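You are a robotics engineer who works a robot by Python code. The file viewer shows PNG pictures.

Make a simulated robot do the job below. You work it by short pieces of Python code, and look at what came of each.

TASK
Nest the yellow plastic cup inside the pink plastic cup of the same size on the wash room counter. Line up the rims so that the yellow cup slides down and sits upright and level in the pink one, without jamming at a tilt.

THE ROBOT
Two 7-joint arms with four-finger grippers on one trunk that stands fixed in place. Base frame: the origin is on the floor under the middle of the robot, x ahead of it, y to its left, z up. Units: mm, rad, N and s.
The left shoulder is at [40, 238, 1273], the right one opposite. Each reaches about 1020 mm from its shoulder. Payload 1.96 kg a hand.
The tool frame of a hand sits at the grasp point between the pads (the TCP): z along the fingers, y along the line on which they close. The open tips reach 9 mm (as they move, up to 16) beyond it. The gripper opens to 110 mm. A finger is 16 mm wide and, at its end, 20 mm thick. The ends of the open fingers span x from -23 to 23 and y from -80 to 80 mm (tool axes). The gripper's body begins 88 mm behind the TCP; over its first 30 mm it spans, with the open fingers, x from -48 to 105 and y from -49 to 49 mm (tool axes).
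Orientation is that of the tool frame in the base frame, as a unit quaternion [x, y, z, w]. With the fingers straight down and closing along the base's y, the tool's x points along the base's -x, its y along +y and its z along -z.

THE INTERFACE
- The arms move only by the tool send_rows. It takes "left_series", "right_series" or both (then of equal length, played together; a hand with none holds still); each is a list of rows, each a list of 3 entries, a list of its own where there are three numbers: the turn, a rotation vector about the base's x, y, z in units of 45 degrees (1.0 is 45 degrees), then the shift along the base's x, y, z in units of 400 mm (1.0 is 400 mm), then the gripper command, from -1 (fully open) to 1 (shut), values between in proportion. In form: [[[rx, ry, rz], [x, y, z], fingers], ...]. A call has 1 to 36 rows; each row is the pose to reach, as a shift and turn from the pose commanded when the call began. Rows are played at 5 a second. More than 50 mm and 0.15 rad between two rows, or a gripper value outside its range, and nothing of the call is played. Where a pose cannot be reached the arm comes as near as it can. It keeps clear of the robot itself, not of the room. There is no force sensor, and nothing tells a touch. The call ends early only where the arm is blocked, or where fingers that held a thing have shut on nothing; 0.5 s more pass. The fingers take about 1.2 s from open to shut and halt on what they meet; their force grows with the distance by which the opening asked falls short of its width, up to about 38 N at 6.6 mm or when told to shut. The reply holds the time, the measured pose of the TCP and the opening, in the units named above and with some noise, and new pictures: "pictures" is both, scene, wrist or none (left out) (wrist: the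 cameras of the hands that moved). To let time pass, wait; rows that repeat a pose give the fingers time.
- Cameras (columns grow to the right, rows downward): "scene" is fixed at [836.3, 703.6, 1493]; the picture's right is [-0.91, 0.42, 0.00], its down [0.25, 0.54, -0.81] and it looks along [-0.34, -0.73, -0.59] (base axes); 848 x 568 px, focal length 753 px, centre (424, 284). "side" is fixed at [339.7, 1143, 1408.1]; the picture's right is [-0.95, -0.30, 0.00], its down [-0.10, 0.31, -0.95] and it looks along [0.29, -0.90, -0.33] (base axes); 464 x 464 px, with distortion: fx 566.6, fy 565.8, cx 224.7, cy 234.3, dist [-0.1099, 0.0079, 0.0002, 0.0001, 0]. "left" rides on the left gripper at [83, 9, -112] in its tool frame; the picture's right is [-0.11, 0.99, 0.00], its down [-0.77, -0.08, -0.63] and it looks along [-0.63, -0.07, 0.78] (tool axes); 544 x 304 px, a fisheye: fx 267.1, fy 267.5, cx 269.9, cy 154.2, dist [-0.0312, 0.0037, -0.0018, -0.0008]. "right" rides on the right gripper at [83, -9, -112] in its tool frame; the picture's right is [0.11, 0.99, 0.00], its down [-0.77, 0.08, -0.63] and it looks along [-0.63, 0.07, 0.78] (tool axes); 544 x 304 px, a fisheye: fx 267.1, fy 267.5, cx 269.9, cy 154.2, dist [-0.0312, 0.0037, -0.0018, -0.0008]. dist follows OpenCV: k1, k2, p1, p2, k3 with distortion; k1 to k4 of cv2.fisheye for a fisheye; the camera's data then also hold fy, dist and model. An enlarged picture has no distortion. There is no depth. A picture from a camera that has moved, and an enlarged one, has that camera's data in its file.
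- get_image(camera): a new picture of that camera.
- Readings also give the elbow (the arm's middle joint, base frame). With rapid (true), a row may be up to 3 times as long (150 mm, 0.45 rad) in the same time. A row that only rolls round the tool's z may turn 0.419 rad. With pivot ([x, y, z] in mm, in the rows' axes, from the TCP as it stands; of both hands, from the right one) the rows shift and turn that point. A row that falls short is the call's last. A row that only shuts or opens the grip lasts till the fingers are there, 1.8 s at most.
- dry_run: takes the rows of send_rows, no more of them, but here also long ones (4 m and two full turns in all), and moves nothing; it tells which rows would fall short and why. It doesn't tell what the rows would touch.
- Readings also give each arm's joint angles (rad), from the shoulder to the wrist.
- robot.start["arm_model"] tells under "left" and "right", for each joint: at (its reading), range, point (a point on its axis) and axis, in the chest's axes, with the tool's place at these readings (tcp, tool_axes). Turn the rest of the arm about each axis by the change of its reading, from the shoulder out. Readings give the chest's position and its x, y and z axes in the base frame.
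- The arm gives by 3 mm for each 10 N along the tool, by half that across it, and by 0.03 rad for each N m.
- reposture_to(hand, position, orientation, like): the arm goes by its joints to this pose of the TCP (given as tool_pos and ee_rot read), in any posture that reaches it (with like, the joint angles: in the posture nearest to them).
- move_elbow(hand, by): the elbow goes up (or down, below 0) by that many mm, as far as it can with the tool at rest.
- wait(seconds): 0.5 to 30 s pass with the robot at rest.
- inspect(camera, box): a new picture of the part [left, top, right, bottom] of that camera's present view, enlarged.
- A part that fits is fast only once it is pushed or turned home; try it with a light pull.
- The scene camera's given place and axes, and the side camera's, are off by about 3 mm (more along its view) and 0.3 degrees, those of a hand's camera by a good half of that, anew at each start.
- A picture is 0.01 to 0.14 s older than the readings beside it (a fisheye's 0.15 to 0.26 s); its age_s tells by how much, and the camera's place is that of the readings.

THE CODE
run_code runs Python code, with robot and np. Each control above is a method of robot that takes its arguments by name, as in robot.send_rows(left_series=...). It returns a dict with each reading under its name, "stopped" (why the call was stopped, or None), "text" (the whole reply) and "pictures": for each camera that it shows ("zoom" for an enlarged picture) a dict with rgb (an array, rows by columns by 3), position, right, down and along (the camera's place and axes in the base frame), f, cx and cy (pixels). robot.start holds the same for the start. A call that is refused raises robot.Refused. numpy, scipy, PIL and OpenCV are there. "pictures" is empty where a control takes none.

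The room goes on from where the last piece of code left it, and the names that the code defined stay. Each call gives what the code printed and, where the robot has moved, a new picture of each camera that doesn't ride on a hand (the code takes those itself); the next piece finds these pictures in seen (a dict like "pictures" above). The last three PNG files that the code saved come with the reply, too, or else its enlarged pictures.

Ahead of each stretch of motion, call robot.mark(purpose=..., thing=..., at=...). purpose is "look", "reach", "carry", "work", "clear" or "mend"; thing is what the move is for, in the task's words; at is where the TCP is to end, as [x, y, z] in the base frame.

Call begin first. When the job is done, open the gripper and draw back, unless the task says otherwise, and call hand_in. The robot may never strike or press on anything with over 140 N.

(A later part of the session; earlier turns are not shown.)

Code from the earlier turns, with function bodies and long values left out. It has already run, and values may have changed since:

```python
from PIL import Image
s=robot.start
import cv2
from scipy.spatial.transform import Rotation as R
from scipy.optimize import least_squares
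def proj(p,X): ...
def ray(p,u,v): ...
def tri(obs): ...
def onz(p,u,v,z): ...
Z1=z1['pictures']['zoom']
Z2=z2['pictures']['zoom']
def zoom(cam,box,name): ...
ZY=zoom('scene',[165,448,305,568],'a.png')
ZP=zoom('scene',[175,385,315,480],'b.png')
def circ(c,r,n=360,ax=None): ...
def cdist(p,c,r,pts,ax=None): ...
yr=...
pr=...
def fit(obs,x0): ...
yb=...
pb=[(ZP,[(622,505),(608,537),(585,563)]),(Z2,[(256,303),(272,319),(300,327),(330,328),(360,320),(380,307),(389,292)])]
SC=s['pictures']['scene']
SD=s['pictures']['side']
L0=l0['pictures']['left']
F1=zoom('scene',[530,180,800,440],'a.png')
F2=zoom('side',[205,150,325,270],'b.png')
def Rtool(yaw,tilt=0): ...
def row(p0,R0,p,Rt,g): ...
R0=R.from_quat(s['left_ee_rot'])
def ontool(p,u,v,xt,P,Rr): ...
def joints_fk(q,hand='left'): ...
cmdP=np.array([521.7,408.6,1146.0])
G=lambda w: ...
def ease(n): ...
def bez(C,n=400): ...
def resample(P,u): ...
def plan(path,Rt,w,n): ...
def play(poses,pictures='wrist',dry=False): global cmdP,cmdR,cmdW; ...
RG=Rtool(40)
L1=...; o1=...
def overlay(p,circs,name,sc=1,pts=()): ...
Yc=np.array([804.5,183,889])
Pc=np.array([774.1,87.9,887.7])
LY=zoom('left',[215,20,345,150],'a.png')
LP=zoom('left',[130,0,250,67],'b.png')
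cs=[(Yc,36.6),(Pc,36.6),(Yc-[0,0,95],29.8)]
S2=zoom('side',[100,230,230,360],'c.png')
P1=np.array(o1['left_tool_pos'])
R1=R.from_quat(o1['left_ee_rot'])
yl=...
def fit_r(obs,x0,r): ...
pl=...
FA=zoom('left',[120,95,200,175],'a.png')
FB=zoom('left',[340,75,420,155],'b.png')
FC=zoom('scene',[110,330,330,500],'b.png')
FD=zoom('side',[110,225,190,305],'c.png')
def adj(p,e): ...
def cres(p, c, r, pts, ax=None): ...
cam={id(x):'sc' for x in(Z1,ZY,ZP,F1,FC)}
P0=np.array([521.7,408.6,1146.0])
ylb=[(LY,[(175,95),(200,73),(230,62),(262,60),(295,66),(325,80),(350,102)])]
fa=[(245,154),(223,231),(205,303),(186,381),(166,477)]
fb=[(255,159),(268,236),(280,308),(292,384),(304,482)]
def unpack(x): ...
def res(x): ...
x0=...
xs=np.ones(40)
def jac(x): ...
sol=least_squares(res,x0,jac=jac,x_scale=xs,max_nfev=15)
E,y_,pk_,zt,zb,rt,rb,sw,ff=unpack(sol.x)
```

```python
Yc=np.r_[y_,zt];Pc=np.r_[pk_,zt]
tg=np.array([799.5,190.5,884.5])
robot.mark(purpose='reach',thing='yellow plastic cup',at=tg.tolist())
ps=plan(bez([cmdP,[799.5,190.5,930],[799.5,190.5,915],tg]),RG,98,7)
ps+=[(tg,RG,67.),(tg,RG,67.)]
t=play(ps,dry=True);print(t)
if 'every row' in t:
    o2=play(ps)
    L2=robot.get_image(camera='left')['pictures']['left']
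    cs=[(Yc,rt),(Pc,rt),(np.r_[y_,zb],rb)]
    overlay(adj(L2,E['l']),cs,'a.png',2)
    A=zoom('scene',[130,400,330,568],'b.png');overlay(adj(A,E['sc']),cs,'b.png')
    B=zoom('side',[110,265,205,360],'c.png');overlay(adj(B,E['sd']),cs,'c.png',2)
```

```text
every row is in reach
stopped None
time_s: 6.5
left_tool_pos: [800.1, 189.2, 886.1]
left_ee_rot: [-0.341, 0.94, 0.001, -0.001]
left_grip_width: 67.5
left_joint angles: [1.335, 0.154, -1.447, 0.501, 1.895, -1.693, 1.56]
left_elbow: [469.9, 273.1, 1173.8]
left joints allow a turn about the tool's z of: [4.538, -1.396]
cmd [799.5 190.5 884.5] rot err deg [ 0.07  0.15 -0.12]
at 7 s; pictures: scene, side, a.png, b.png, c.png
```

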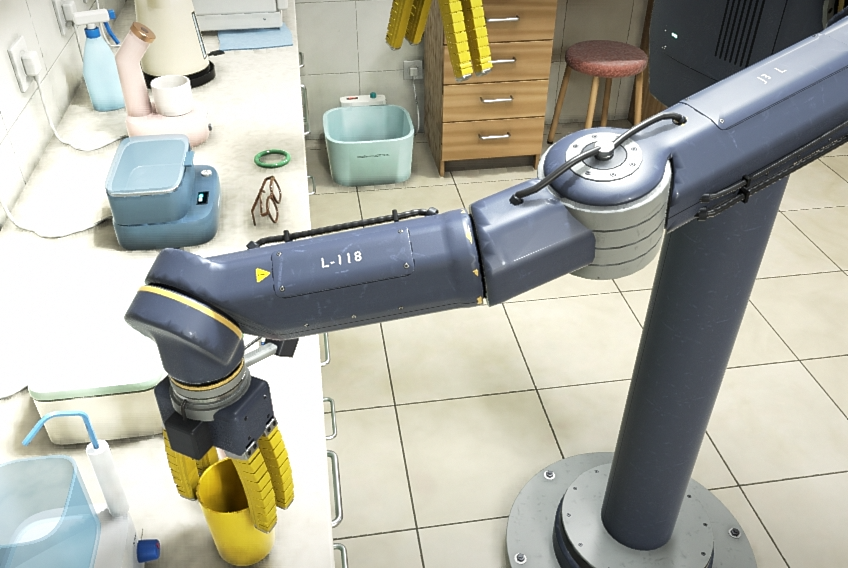

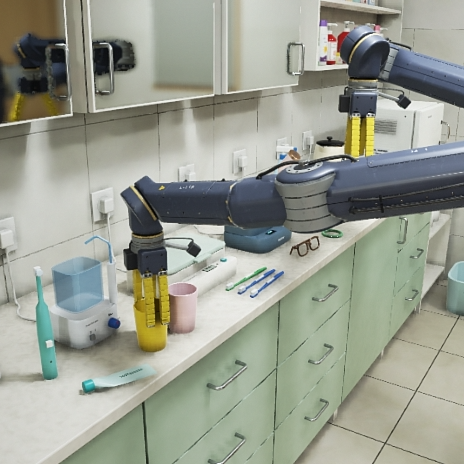

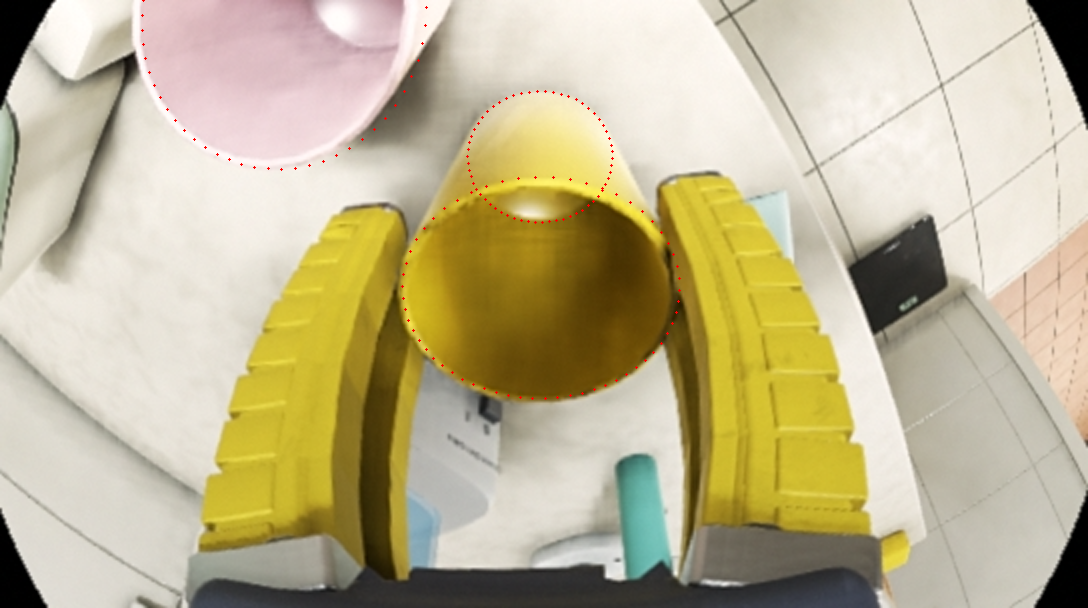

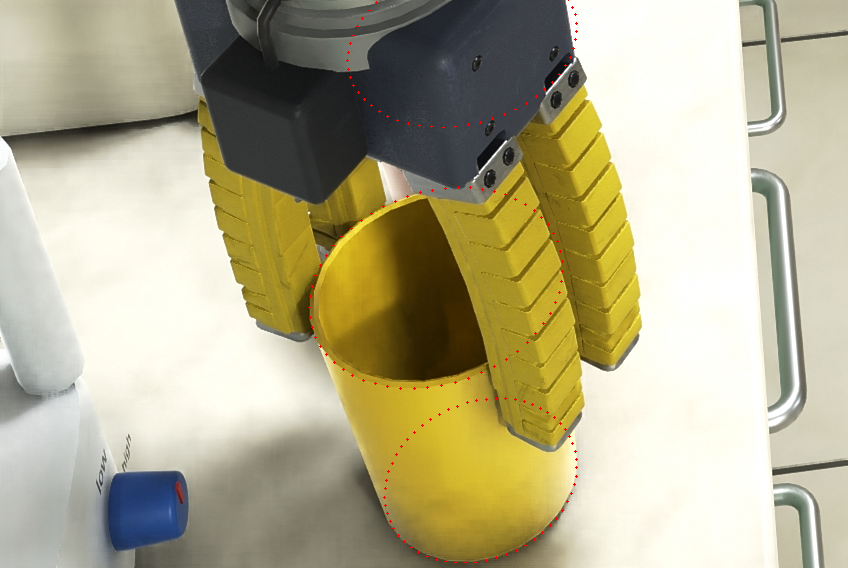

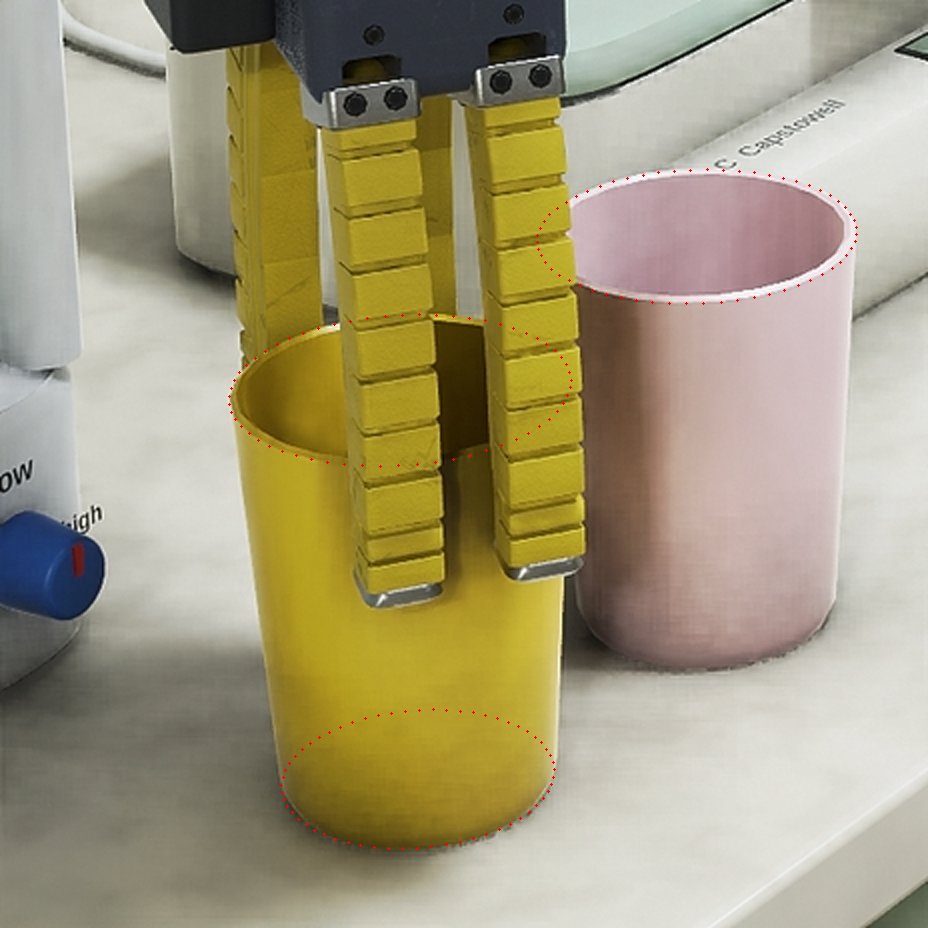

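```python
LY2=zoom('left',[180,35,360,215],'a.png')
LP2=zoom('left',[55,0,235,100],'b.png')
A=zoom('left',[180,95,240,185],'c.png');B=zoom('left',[305,80,365,170],'c.png')
Image.fromarray(np.hstack([A['rgb'],B['rgb']])).save('c.png')
for i in range(3):
    o=robot.get_image(camera='left');print({k:v for k,v in o.items() if k.startswith('left')},o['pictures']['left']['position'])
```

```text
{} [729.8 142.  995.2]
{} [729.8 142.  995.2]
{} [729.8 142.  995.2]
at 7 s; pictures: a.png, b.png, c.png
```

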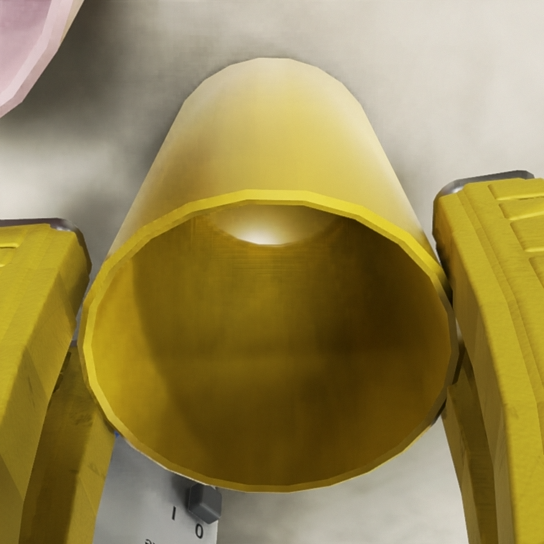

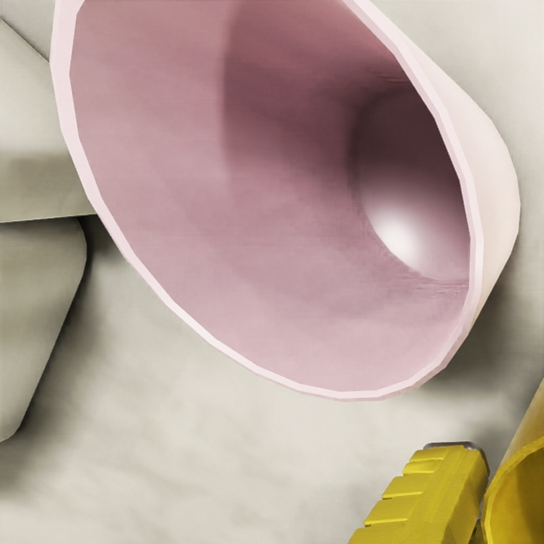

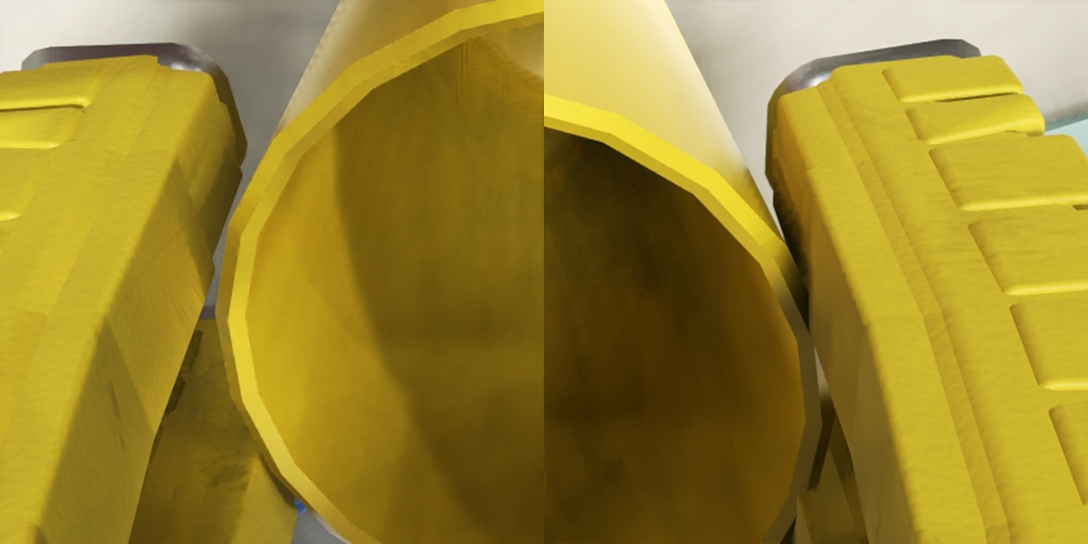

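```python
o3=play([(cmdP,RG,63.)])
LY3=zoom('left',[180,35,360,215],'a.png')
A=zoom('left',[180,95,240,185],'b.png');B=zoom('left',[305,80,365,170],'b.png')
Image.fromarray(np.hstack([A['rgb'],B['rgb']])).save('b.png')
B=zoom('side',[110,265,205,360],'c.png');overlay(adj(B,E['sd']),cs,'c.png',2)
print(LY3['position'])
```

```text
stopped None
time_s: 7.1
left_tool_pos: [800.1, 189.2, 886.1]
left_ee_rot: [-0.341, 0.94, 0.001, -0.001]
left_grip_width: 64.0
left_joint angles: [1.335, 0.154, -1.447, 0.501, 1.895, -1.693, 1.56]
left_elbow: [469.9, 273.1, 1173.8]
left joints allow a turn about the tool's z of: [4.538, -1.396]
cmd [799.5 190.5 884.5] rot err deg [ 0.07  0.15 -0.12]
[729.8 142.  995.2]
at 7 s; pictures: scene, side, a.png, b.png, c.png
```

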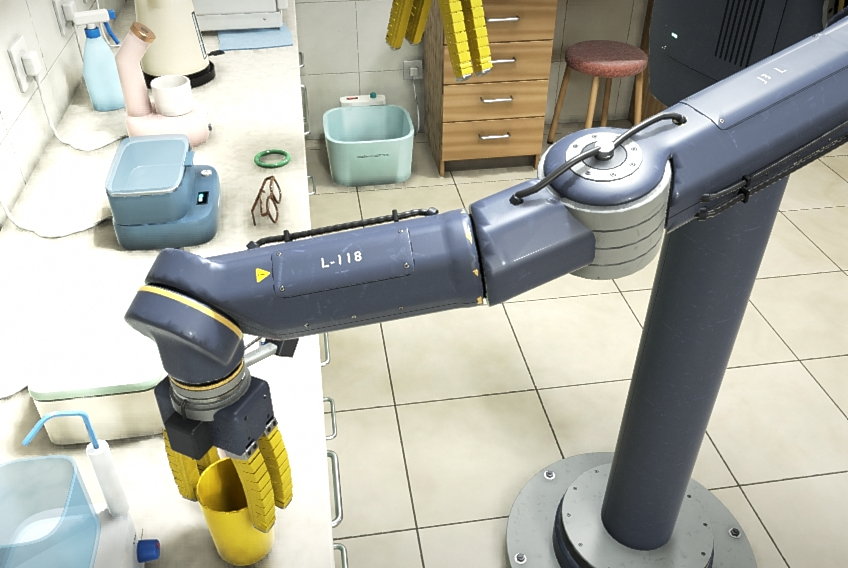

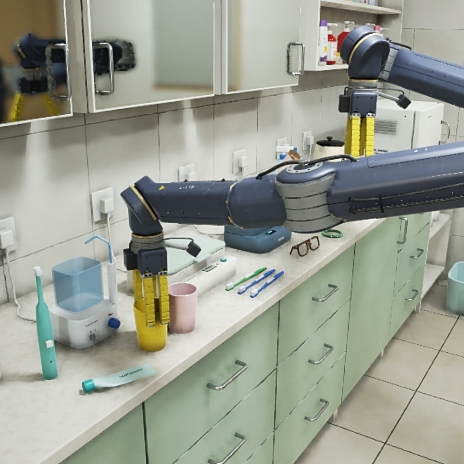

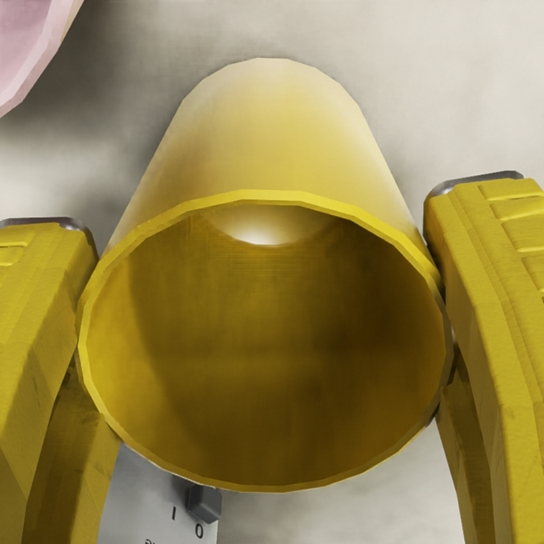

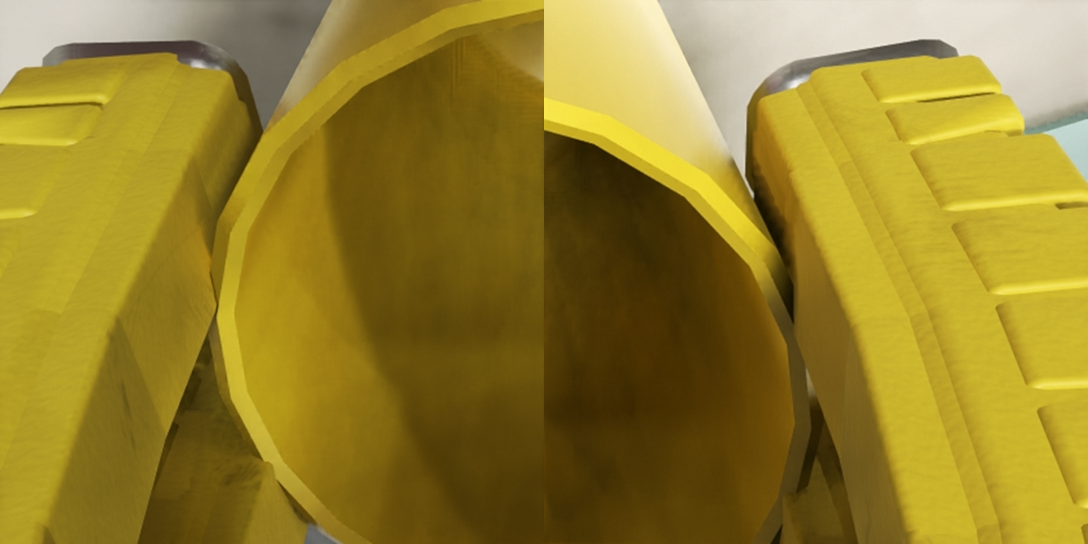

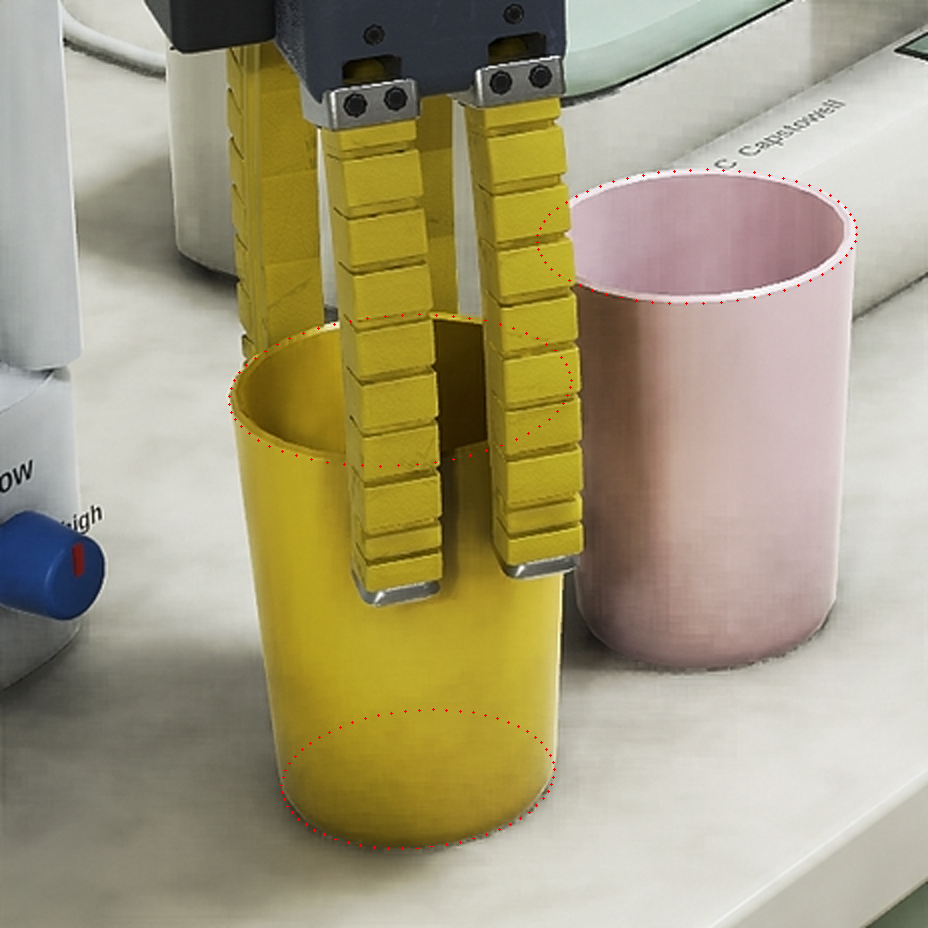

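```python
d=Pc-Yc
hov=np.array([cmdP[0]+d[0]+0.3,cmdP[1]+d[1]-0.6,993.])
a=cmdP.copy()
path=bez([a,a+[0,0,90],a+[0,0,140],np.r_[(a[:2]+hov[:2])/2,1012],np.r_[hov[:2],1015],hov])
ps=plan(path,RG,63.,15)
for p,_,_ in ps: print(p.round(0),'gap',round(np.linalg.norm(p[:2]-Pc[:2])-67,1),'base above rim',round(p[2]-886+793-890,1))
t=play(ps,dry=True);print(t)
if 'every row' in t:
    robot.mark(purpose='carry',thing='yellow plastic cup',at=[float(hov[0]),float(hov[1]),920.])
    o4=play(ps)
    P4=np.array(o4['left_tool_pos']);dz=P4[2]-886.1
    cs=[(Pc+[0,0,dz],rt),(Pc,rt),(np.r_[pk_,zb+dz],rb)]
    LY4=zoom('left',[180,35,360,215],'a.png')
    A4=zoom('scene',[140,320,340,485],'b.png');overlay(adj(A4,E['sc']),cs,'b.png')
    B4=zoom('side',[125,230,235,340],'c.png');overlay(adj(B4,E['sd']),cs,'c.png',2)
```

```text
[799. 190. 887.] gap 30.3 base above rim -95.9
[799. 190. 894.] gap 30.3 base above rim -88.5
[799. 190. 906.] gap 30.2 base above rim -77.2
[799. 190. 920.] gap 30.0 base above rim -62.6
[799. 190. 938.] gap 29.3 base above rim -45.4
[799. 188. 956.] gap 27.3 base above rim -26.5
[797. 183. 976.] gap 22.8 base above rim -7.0
[794. 174. 994.] gap 13.2 base above rim 10.9
[ 789.  159. 1006.] gap -2.8 base above rim 22.8
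[ 783.  142. 1010.] gap -21.2 base above rim 27.2
[ 778.  125. 1010.] gap -38.3 base above rim 26.9
[ 773.  112. 1007.] gap -52.6 base above rim 23.9
[ 770.  102. 1002.] gap -62.6 base above rim 18.7
[769.  99. 996.] gap -66.2 base above rim 12.6
[769.  98. 993.] gap -66.4 base above rim 10.0
every row is in reach
stopped None
time_s: 10.6
left_tool_pos: [768.0, 98.3, 992.5]
left_ee_rot: [-0.341, 0.94, -0.001, 0.0]
left_grip_width: 63.3
left_joint angles: [1.466, 0.185, -1.482, 0.864, 2.049, -1.887, 1.977]
left_elbow: [478.8, 287.9, 1230.8]
left joints allow a turn about the tool's z of: [5.061, -1.047]
cmd [768.585  98.462 993.   ] rot err deg [-0.11 -0.04 -0.12]
at 11 s; pictures: scene, side, a.png, b.png, c.png
```

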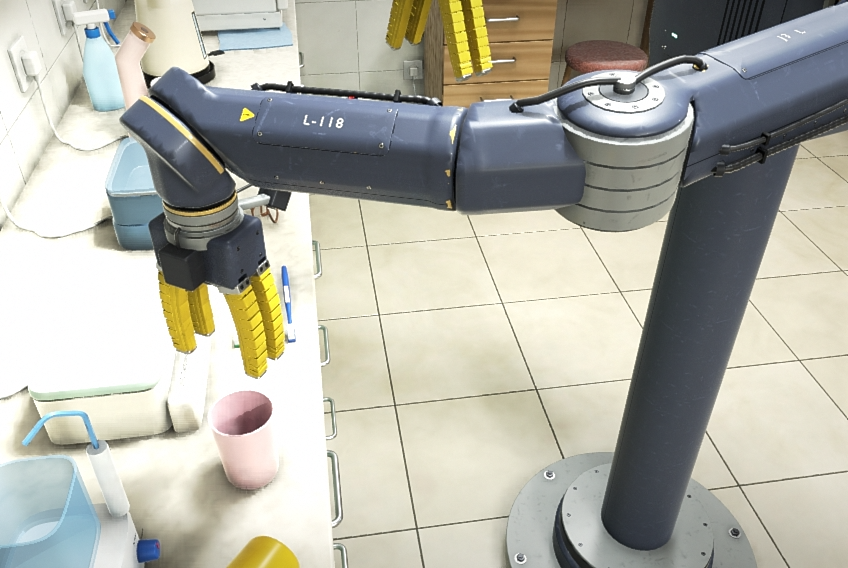

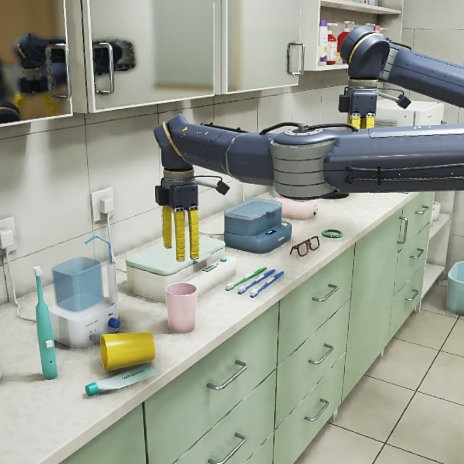

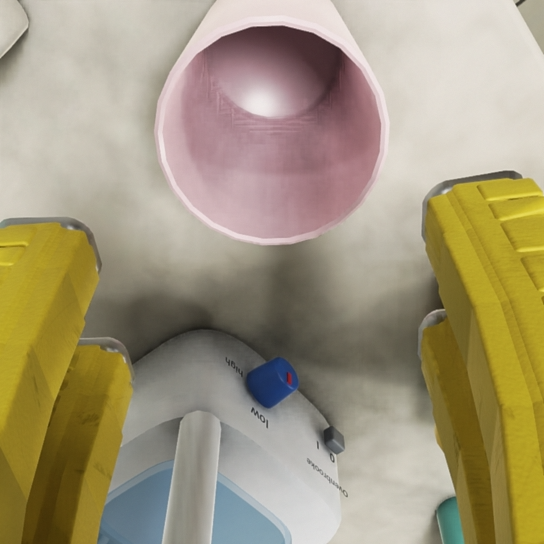

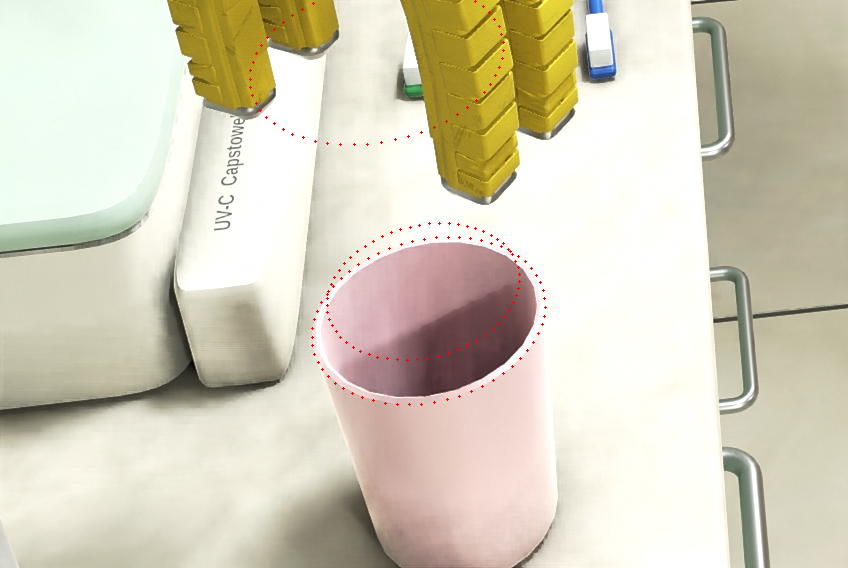

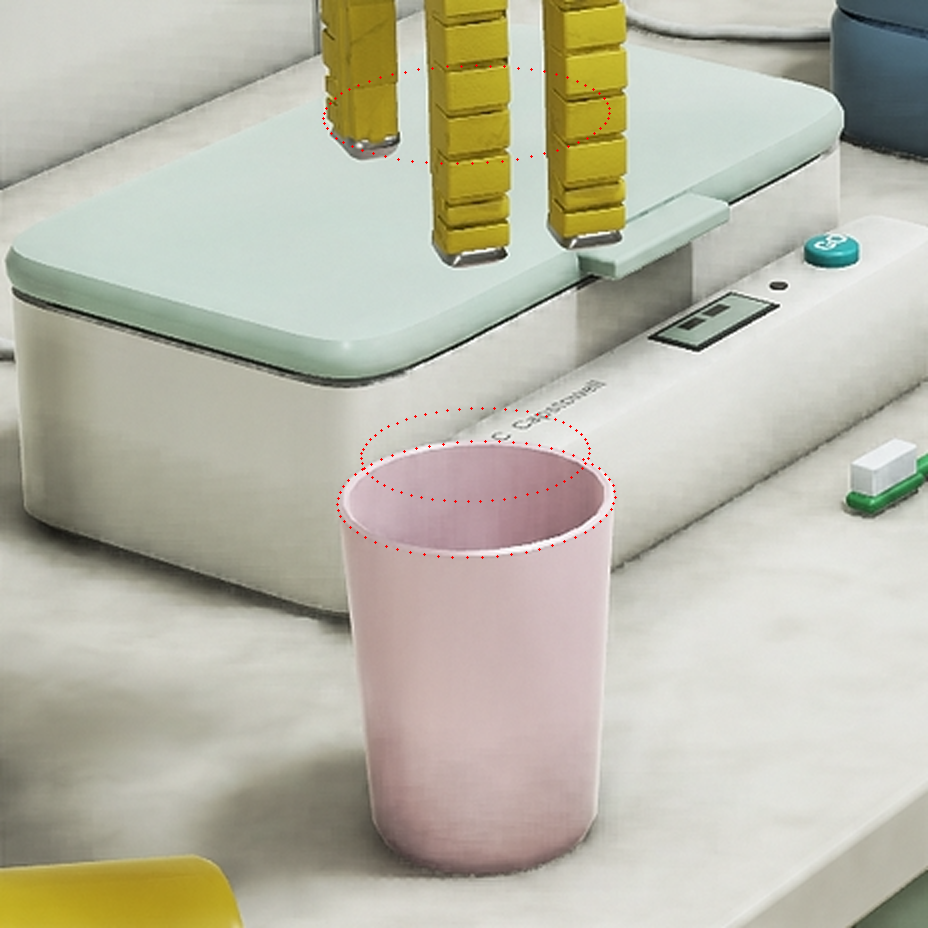

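```python
SD5=zoom('side',[75,315,170,410],'a.png');Image.fromarray(SD5['rgb']).resize((928,928),Image.LANCZOS).save('a.png')
L5=robot.get_image(camera='left')['pictures']['left'];Image.fromarray(L5['rgb']).resize((1088,608),Image.LANCZOS).save('b.png')
R5=robot.get_image(camera='right')['pictures']['right'];Image.fromarray(R5['rgb']).resize((1088,608),Image.LANCZOS).save('c.png')
```

```text
at 11 s; pictures: a.png, b.png, c.png
```

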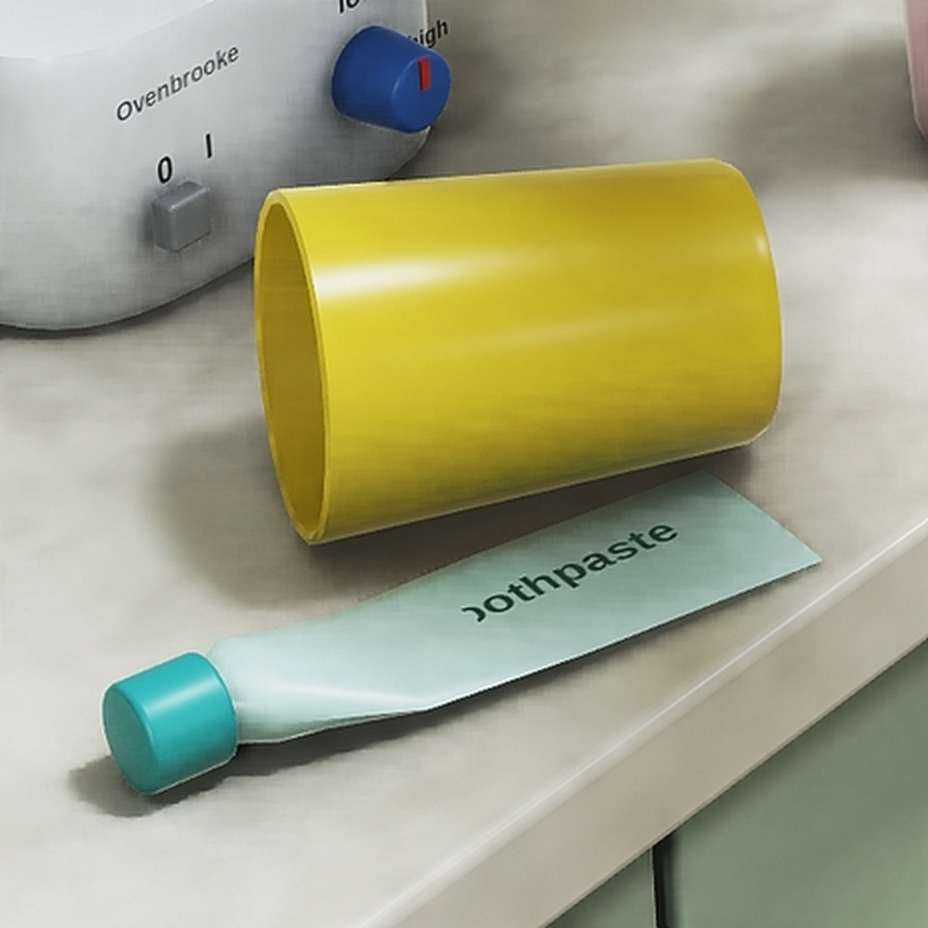

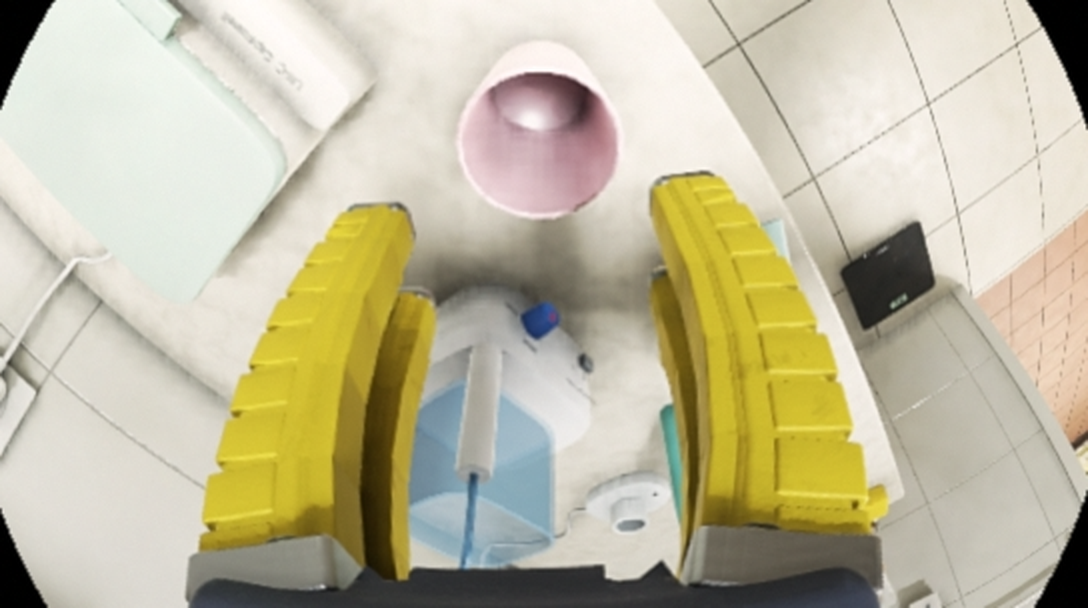

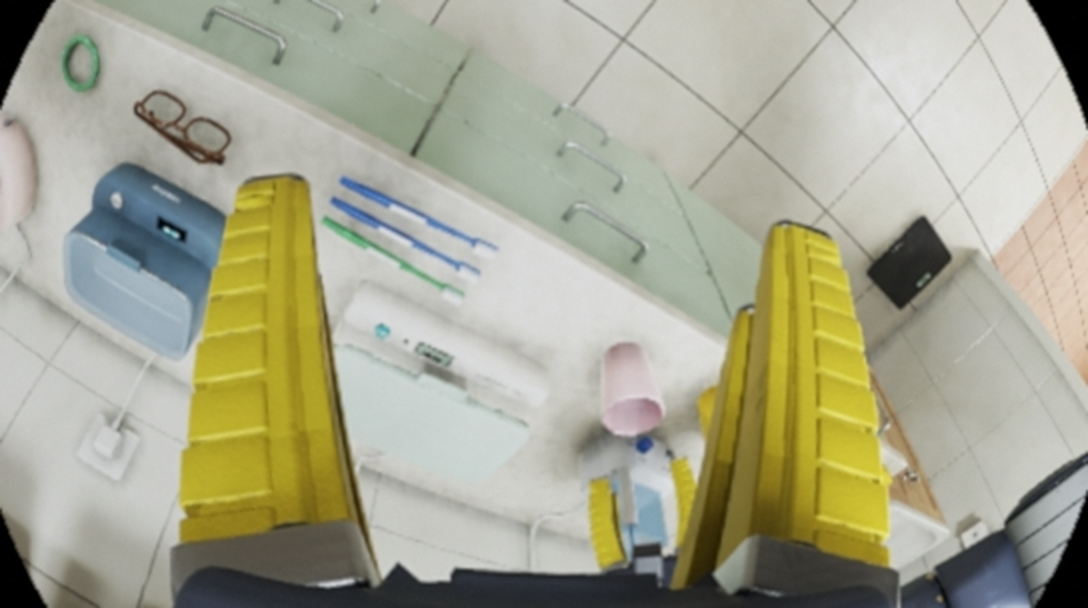

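```python
SD6=zoom('side',[75,315,170,410],'a.png')
print('diff',np.abs(SD6['rgb'].astype(int)-SD5['rgb']).mean())
SC6=zoom('scene',[200,501,320,568],'b.png')
H=zt-zb
def axrv(a):
    a=np.array(a,float);a/=np.linalg.norm(a);v=np.cross([0,0,1],a);n=np.linalg.norm(v)
    return v/n*np.arctan2(n,a[2]) if n>1e-9 else np.zeros(3)
def cup(x):
    a=np.array([np.cos(x[3])*np.cos(x[4]),np.sin(x[3])*np.cos(x[4]),np.sin(x[4])]);return x[:3],x[:3]+a*H,a
rim=np.array([(275,188),(260,212),(254,260),(258,350),(272,440),(292,510),(312,545),(327,525),(333,470),(329,370),(315,280),(296,212)])/2
bas=np.array([(715,158),(740,168),(762,215),(778,290),(783,360),(778,410),(762,438)])/2
sdA=adj(SD5,E['sd']);scA=adj(seen['scene'],E['sc'])
bsc=[(253,539),(263,536),(277,540),(290,550),(298,563)]
def f(x):
    b,t,a=cup(x);return np.r_[cres(sdA,t,rt,rim,axrv(a)),cres(sdA,b,rb,bas,axrv(a)),cres(scA,b,rb,bsc,axrv(a))]
def lsq(f,x0,xs):
    n=len(x0);xs=np.array(xs,float)
    def J(x):
        r0=f(x);return np.array([(f(x+np.eye(n)[i]*xs[i]*.02)-r0)/(xs[i]*.02) for i in range(n)]).T
    return least_squares(f,np.array(x0,float),jac=J,x_scale=xs,max_nfev=30)
q=lsq(f,[785,240,824,.6,.07],[1,1,1,.01,.01]);print(q.x,np.degrees(q.x[3:]),np.std(q.fun))
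cb,ct,ca=cup(q.x);print(cb,ct,ca)
overlay(sdA,[(cb,rb,axrv(ca)),(ct,rt,axrv(ca))],'a.png',2)
overlay(adj(SC6,E['sc']),[(cb,rb,axrv(ca)),(ct,rt,axrv(ca))],'b.png')
for nm,uv,z in [('tail1',(707,470),798),('tail2',(822,560),798),('cap',(135,740),808),('edge',(928,517),794),('edge',(360,928),794),('flosser foot',(60,330),794),('flosser foot',(250,262),794),('flosser foot',(420,165),794)]:
    print(nm,onz(sdA,uv[0]/2,uv[1]/2,z))
SD0=adj(SD,E['sd']);L1a=adj(L1,E['l']);SC0=adj(SC,E['sc'])
print('orig tail',onz(SD0,146,366,798),onz(SD0,157,373,798),'cap',onz(SD0,86,387,808))
print('orig tail L',onz(L1a,343,78,798),onz(L1a,377,70,798))
L5a=adj(L5,E['l'])
print('knob',tri([(SC0,150,550),(sdA,420/2,88/2),(L5a,543/2,320/2)]))
print('switch',tri([(sdA,187/2,222/2),(L5a,586/2,362/2)]))
print('handle top',tri([(SC0,97,446),(SD0,111,262),(L5a,474/2,472/2)]))
print('brush base',tri([(adj(L0,E['l']),235,191),(SD0,49,375),(L1a,318,198)]))
print('brush top',tri([(adj(L0,E['l']),227,271),(SD0,38,268)]))
print('edge',onz(SC0,333,568,794),onz(SC0,297,0,794))
```

```text
diff 0.8260240165477606
[780.283 239.407 823.605   0.724   0.073] [41.507  4.208] 0.7139281426668366
[780.283 239.407 823.605] [850.411 301.466 830.496] [0.747 0.661 0.073]
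tail1 [777.075 264.062 798.   ]
tail2 [740.738 287.479 798.   ]
cap [832.99  396.357 808.   ]
edge [728.916 260.672 794.   ]
edge [775.262 417.552 794.   ]
flosser foot [939.068 250.037 794.   ]
flosser foot [914.058 211.295 794.   ]
flosser foot [898.623 159.896 794.   ]
orig tail [776.417 271.854 798.   ] [745.677 287.931 798.   ] cap [843.575 386.378 808.   ]
orig tail L [777.809 259.624 798.   ] [746.488 283.989 798.   ]
knob (array([888.633, 182.397, 828.884]), [np.float64(1.7895371609786714), np.float64(4.033665782984576), np.float64(2.5507326849359386)])
switch (array([913.104, 238.348, 819.727]), [np.float64(1.0218086609093628), np.float64(1.0218086609092762)])
handle top (array([906.011, 150.648, 956.4  ]), [np.float64(0.18747549153424753), np.float64(0.6082424526387642), np.float64(0.7145723991284822)])
brush base (array([940.158, 360.208, 796.291]), [np.float64(1.0354528745018594), np.float64(1.7177600910256898), np.float64(1.9635324960990141)])
brush top (array([ 935.499,  361.808, 1023.094]), [np.float64(0.7048994082040627), np.float64(0.70489940820389)])
edge [727.335 256.992 794.   ] [  148.689 -1670.336   794.   ]
at 11 s; pictures: a.png, b.png
```

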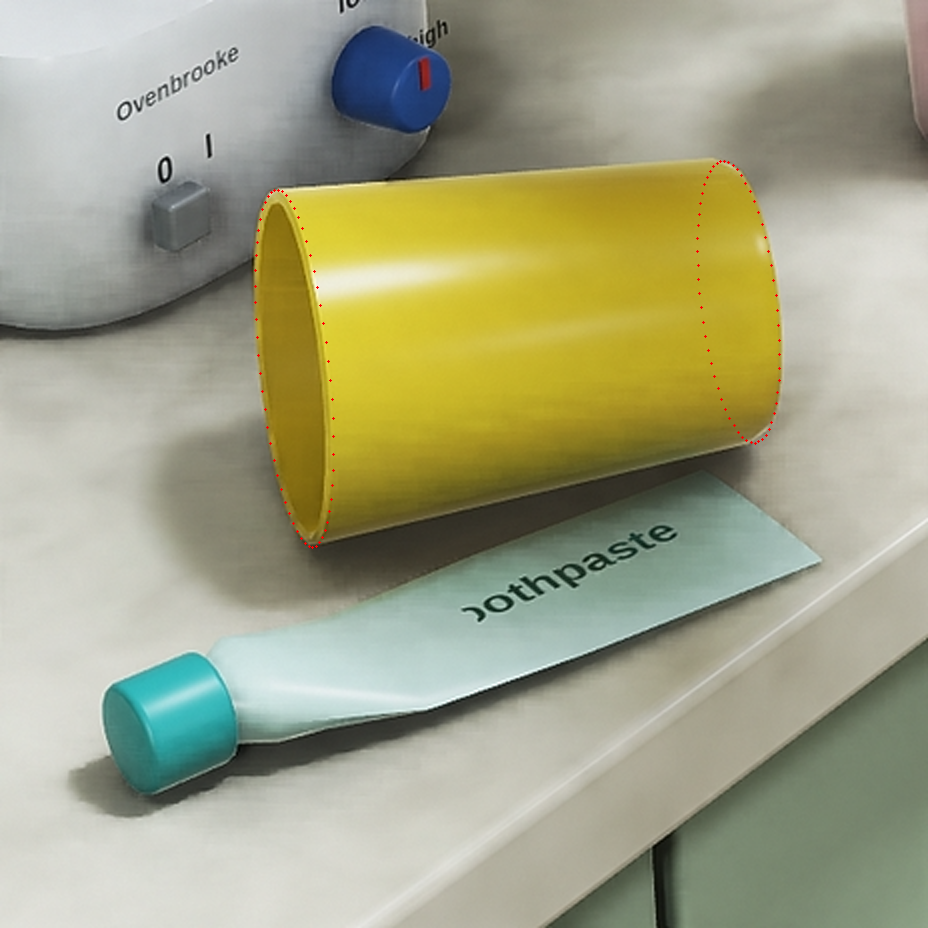

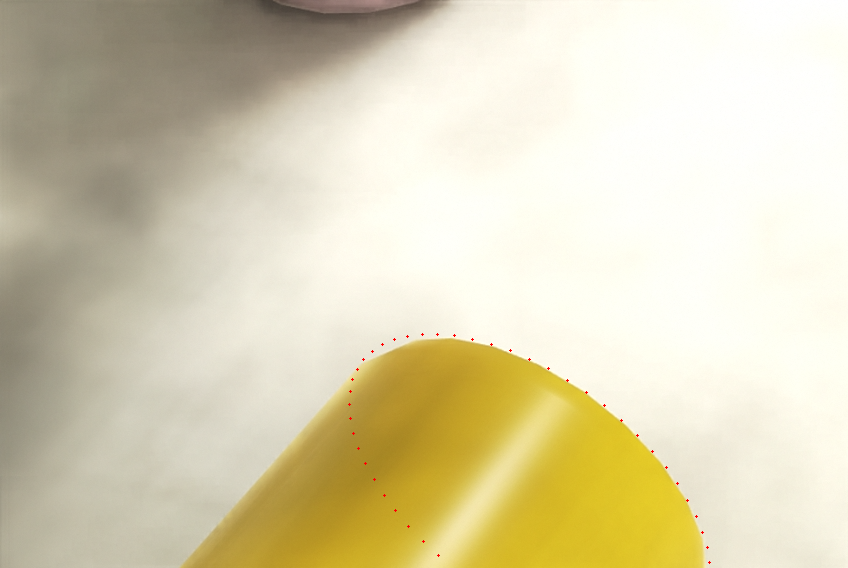

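```python
FA5=zoom('left',[90,85,230,285],'a.png');FB5=zoom('left',[310,75,450,275],'b.png')
Image.fromarray(np.hstack([FA5['rgb'],FB5['rgb']])).resize((1632,816),Image.LANCZOS).save('a.png')
FC5=zoom('scene',[145,255,295,385],'b.png')
FR5=zoom('right',[280,220,360,300],'c.png')
print(FA5['rgb'].shape)
```

```text
(544, 544, 3)
at 11 s; pictures: a.png, b.png, c.png
```

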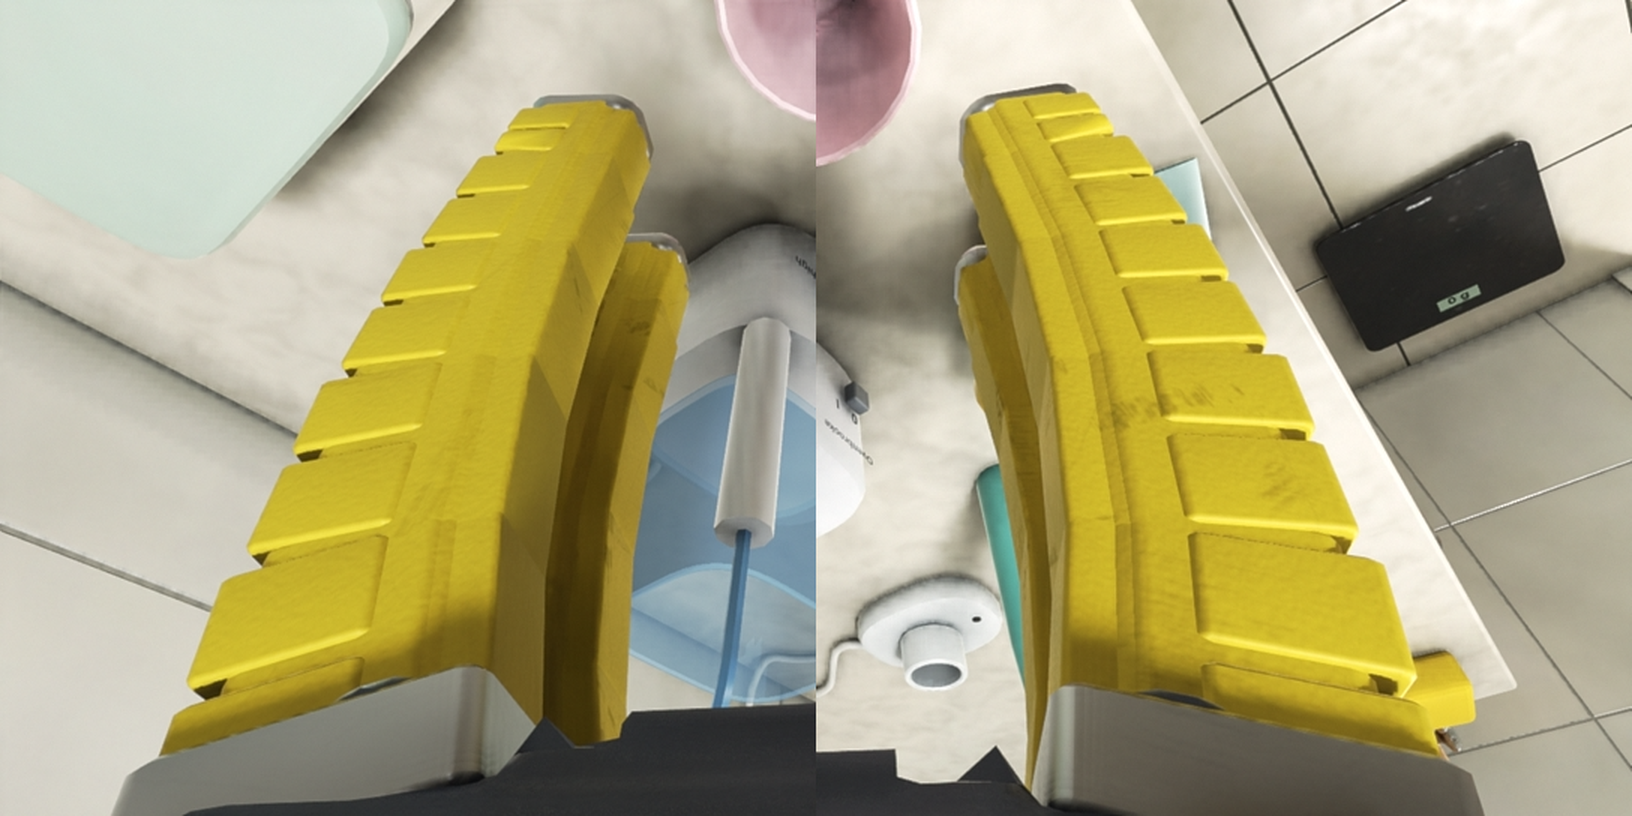

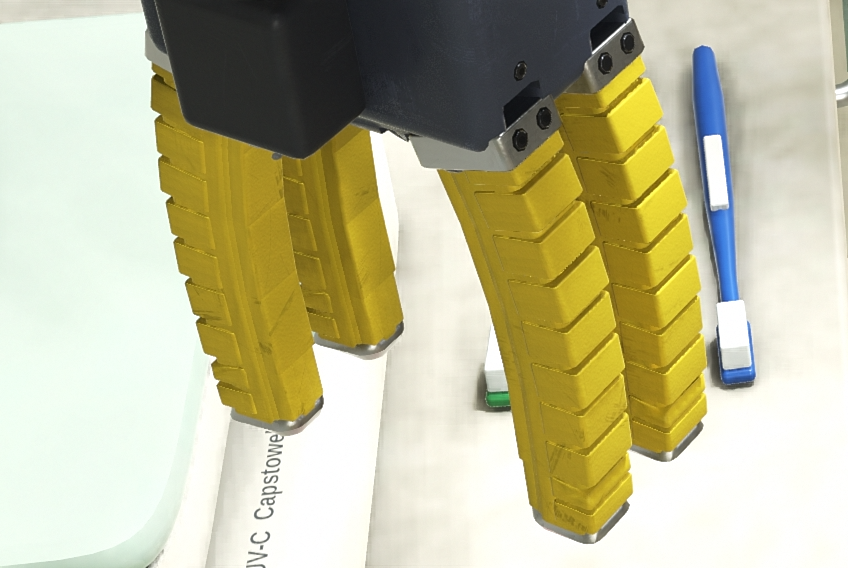

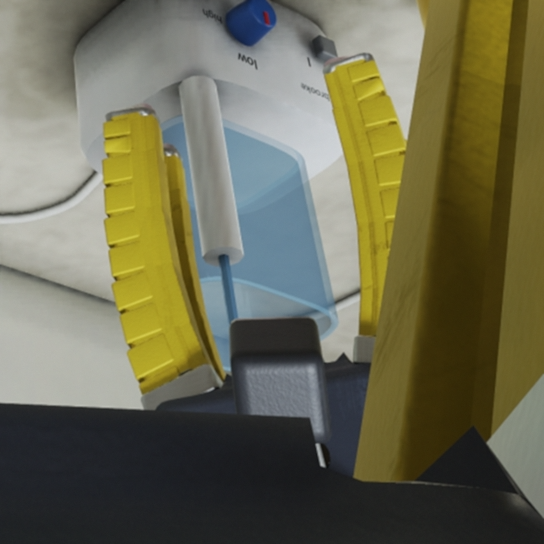

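```python
R4=R.from_quat(o4['left_ee_rot'])
def camtool(p,P,Rr):
    q=dict(p);q['position']=Rr.inv().apply(p['position']-P)
    for k in('right','down','along'): q[k]=Rr.inv().apply(p[k])
    return q
for p,o in((L0,s),(L1,o1),(L2,o2),(L5,o4)):
    c=camtool(p,np.array(o['left_tool_pos']),R.from_quat(o['left_ee_rot']));print(c['position'],c['right'],c['along'])
la=[(488,668),(501,515),(528,356),(567,243),(612,155),(628,112)]
lb=[(1057,686),(1068,516),(1058,355),(1022,243),(982,158),(968,116)]
for a,b in zip(la,lb):
    print(ontool(FA5,a[0]/1.5,a[1]/1.5,22,P4,R4).round(1),ontool(FB5,(b[0]-816)/1.5,b[1]/1.5,22,P4,R4).round(1))
FC5a=adj(FC5,E['sc'])
for uv in [(238,150),(246,225),(259,298),(280,373),(292,420),(440,172),(468,235),(492,305),(507,375),(518,450),(531,507)]:
    print(uv,ontool(FC5a,*uv,-22,P4,R4).round(1))
```

```text
[  82.599    7.914 -110.001] [-0.106  0.994  0.003] [-0.626 -0.069  0.776]
[  81.352    9.413 -110.159] [-0.106  0.994  0.   ] [-0.626 -0.067  0.777]
[  84.342    9.131 -108.976] [-0.105  0.994 -0.001] [-0.627 -0.065  0.776]
[  83.48     8.361 -110.259] [-0.106  0.994 -0.001] [-0.629 -0.066  0.775]
[ 22.  -26.4 -80.5] [ 22.   21.9 -80.5]
[ 22.  -30.1 -66.4] [ 22.   26.6 -65.8]
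[ 22.  -34.  -45.8] [ 22.   30.8 -45.6]
[ 22.  -35.2 -25.1] [ 22.   31.6 -25.1]
[ 22.  -34.1  -3.4] [22.  30.7 -3.5]
[ 22.  -34.4   9.9] [22.  31.   9.9]
(238, 150) [-22.  -27.2 -70.4]
(246, 225) [-22.  -30.2 -49. ]
(259, 298) [-22.  -31.5 -27.8]
(280, 373) [-22.  -30.7  -6.1]
(292, 420) [-22.  -30.4   8.1]
(440, 172) [-22.   27.8 -82.3]
(468, 235) [-22.   32.1 -67.1]
(492, 305) [-22.   35.  -49.1]
(507, 375) [-22.   35.5 -29.7]
(518, 450) [-22.   34.7  -7.7]
(531, 507) [-22.   35.4   9.1]
at 11 s; pictures: none, as the robot has not moved
```

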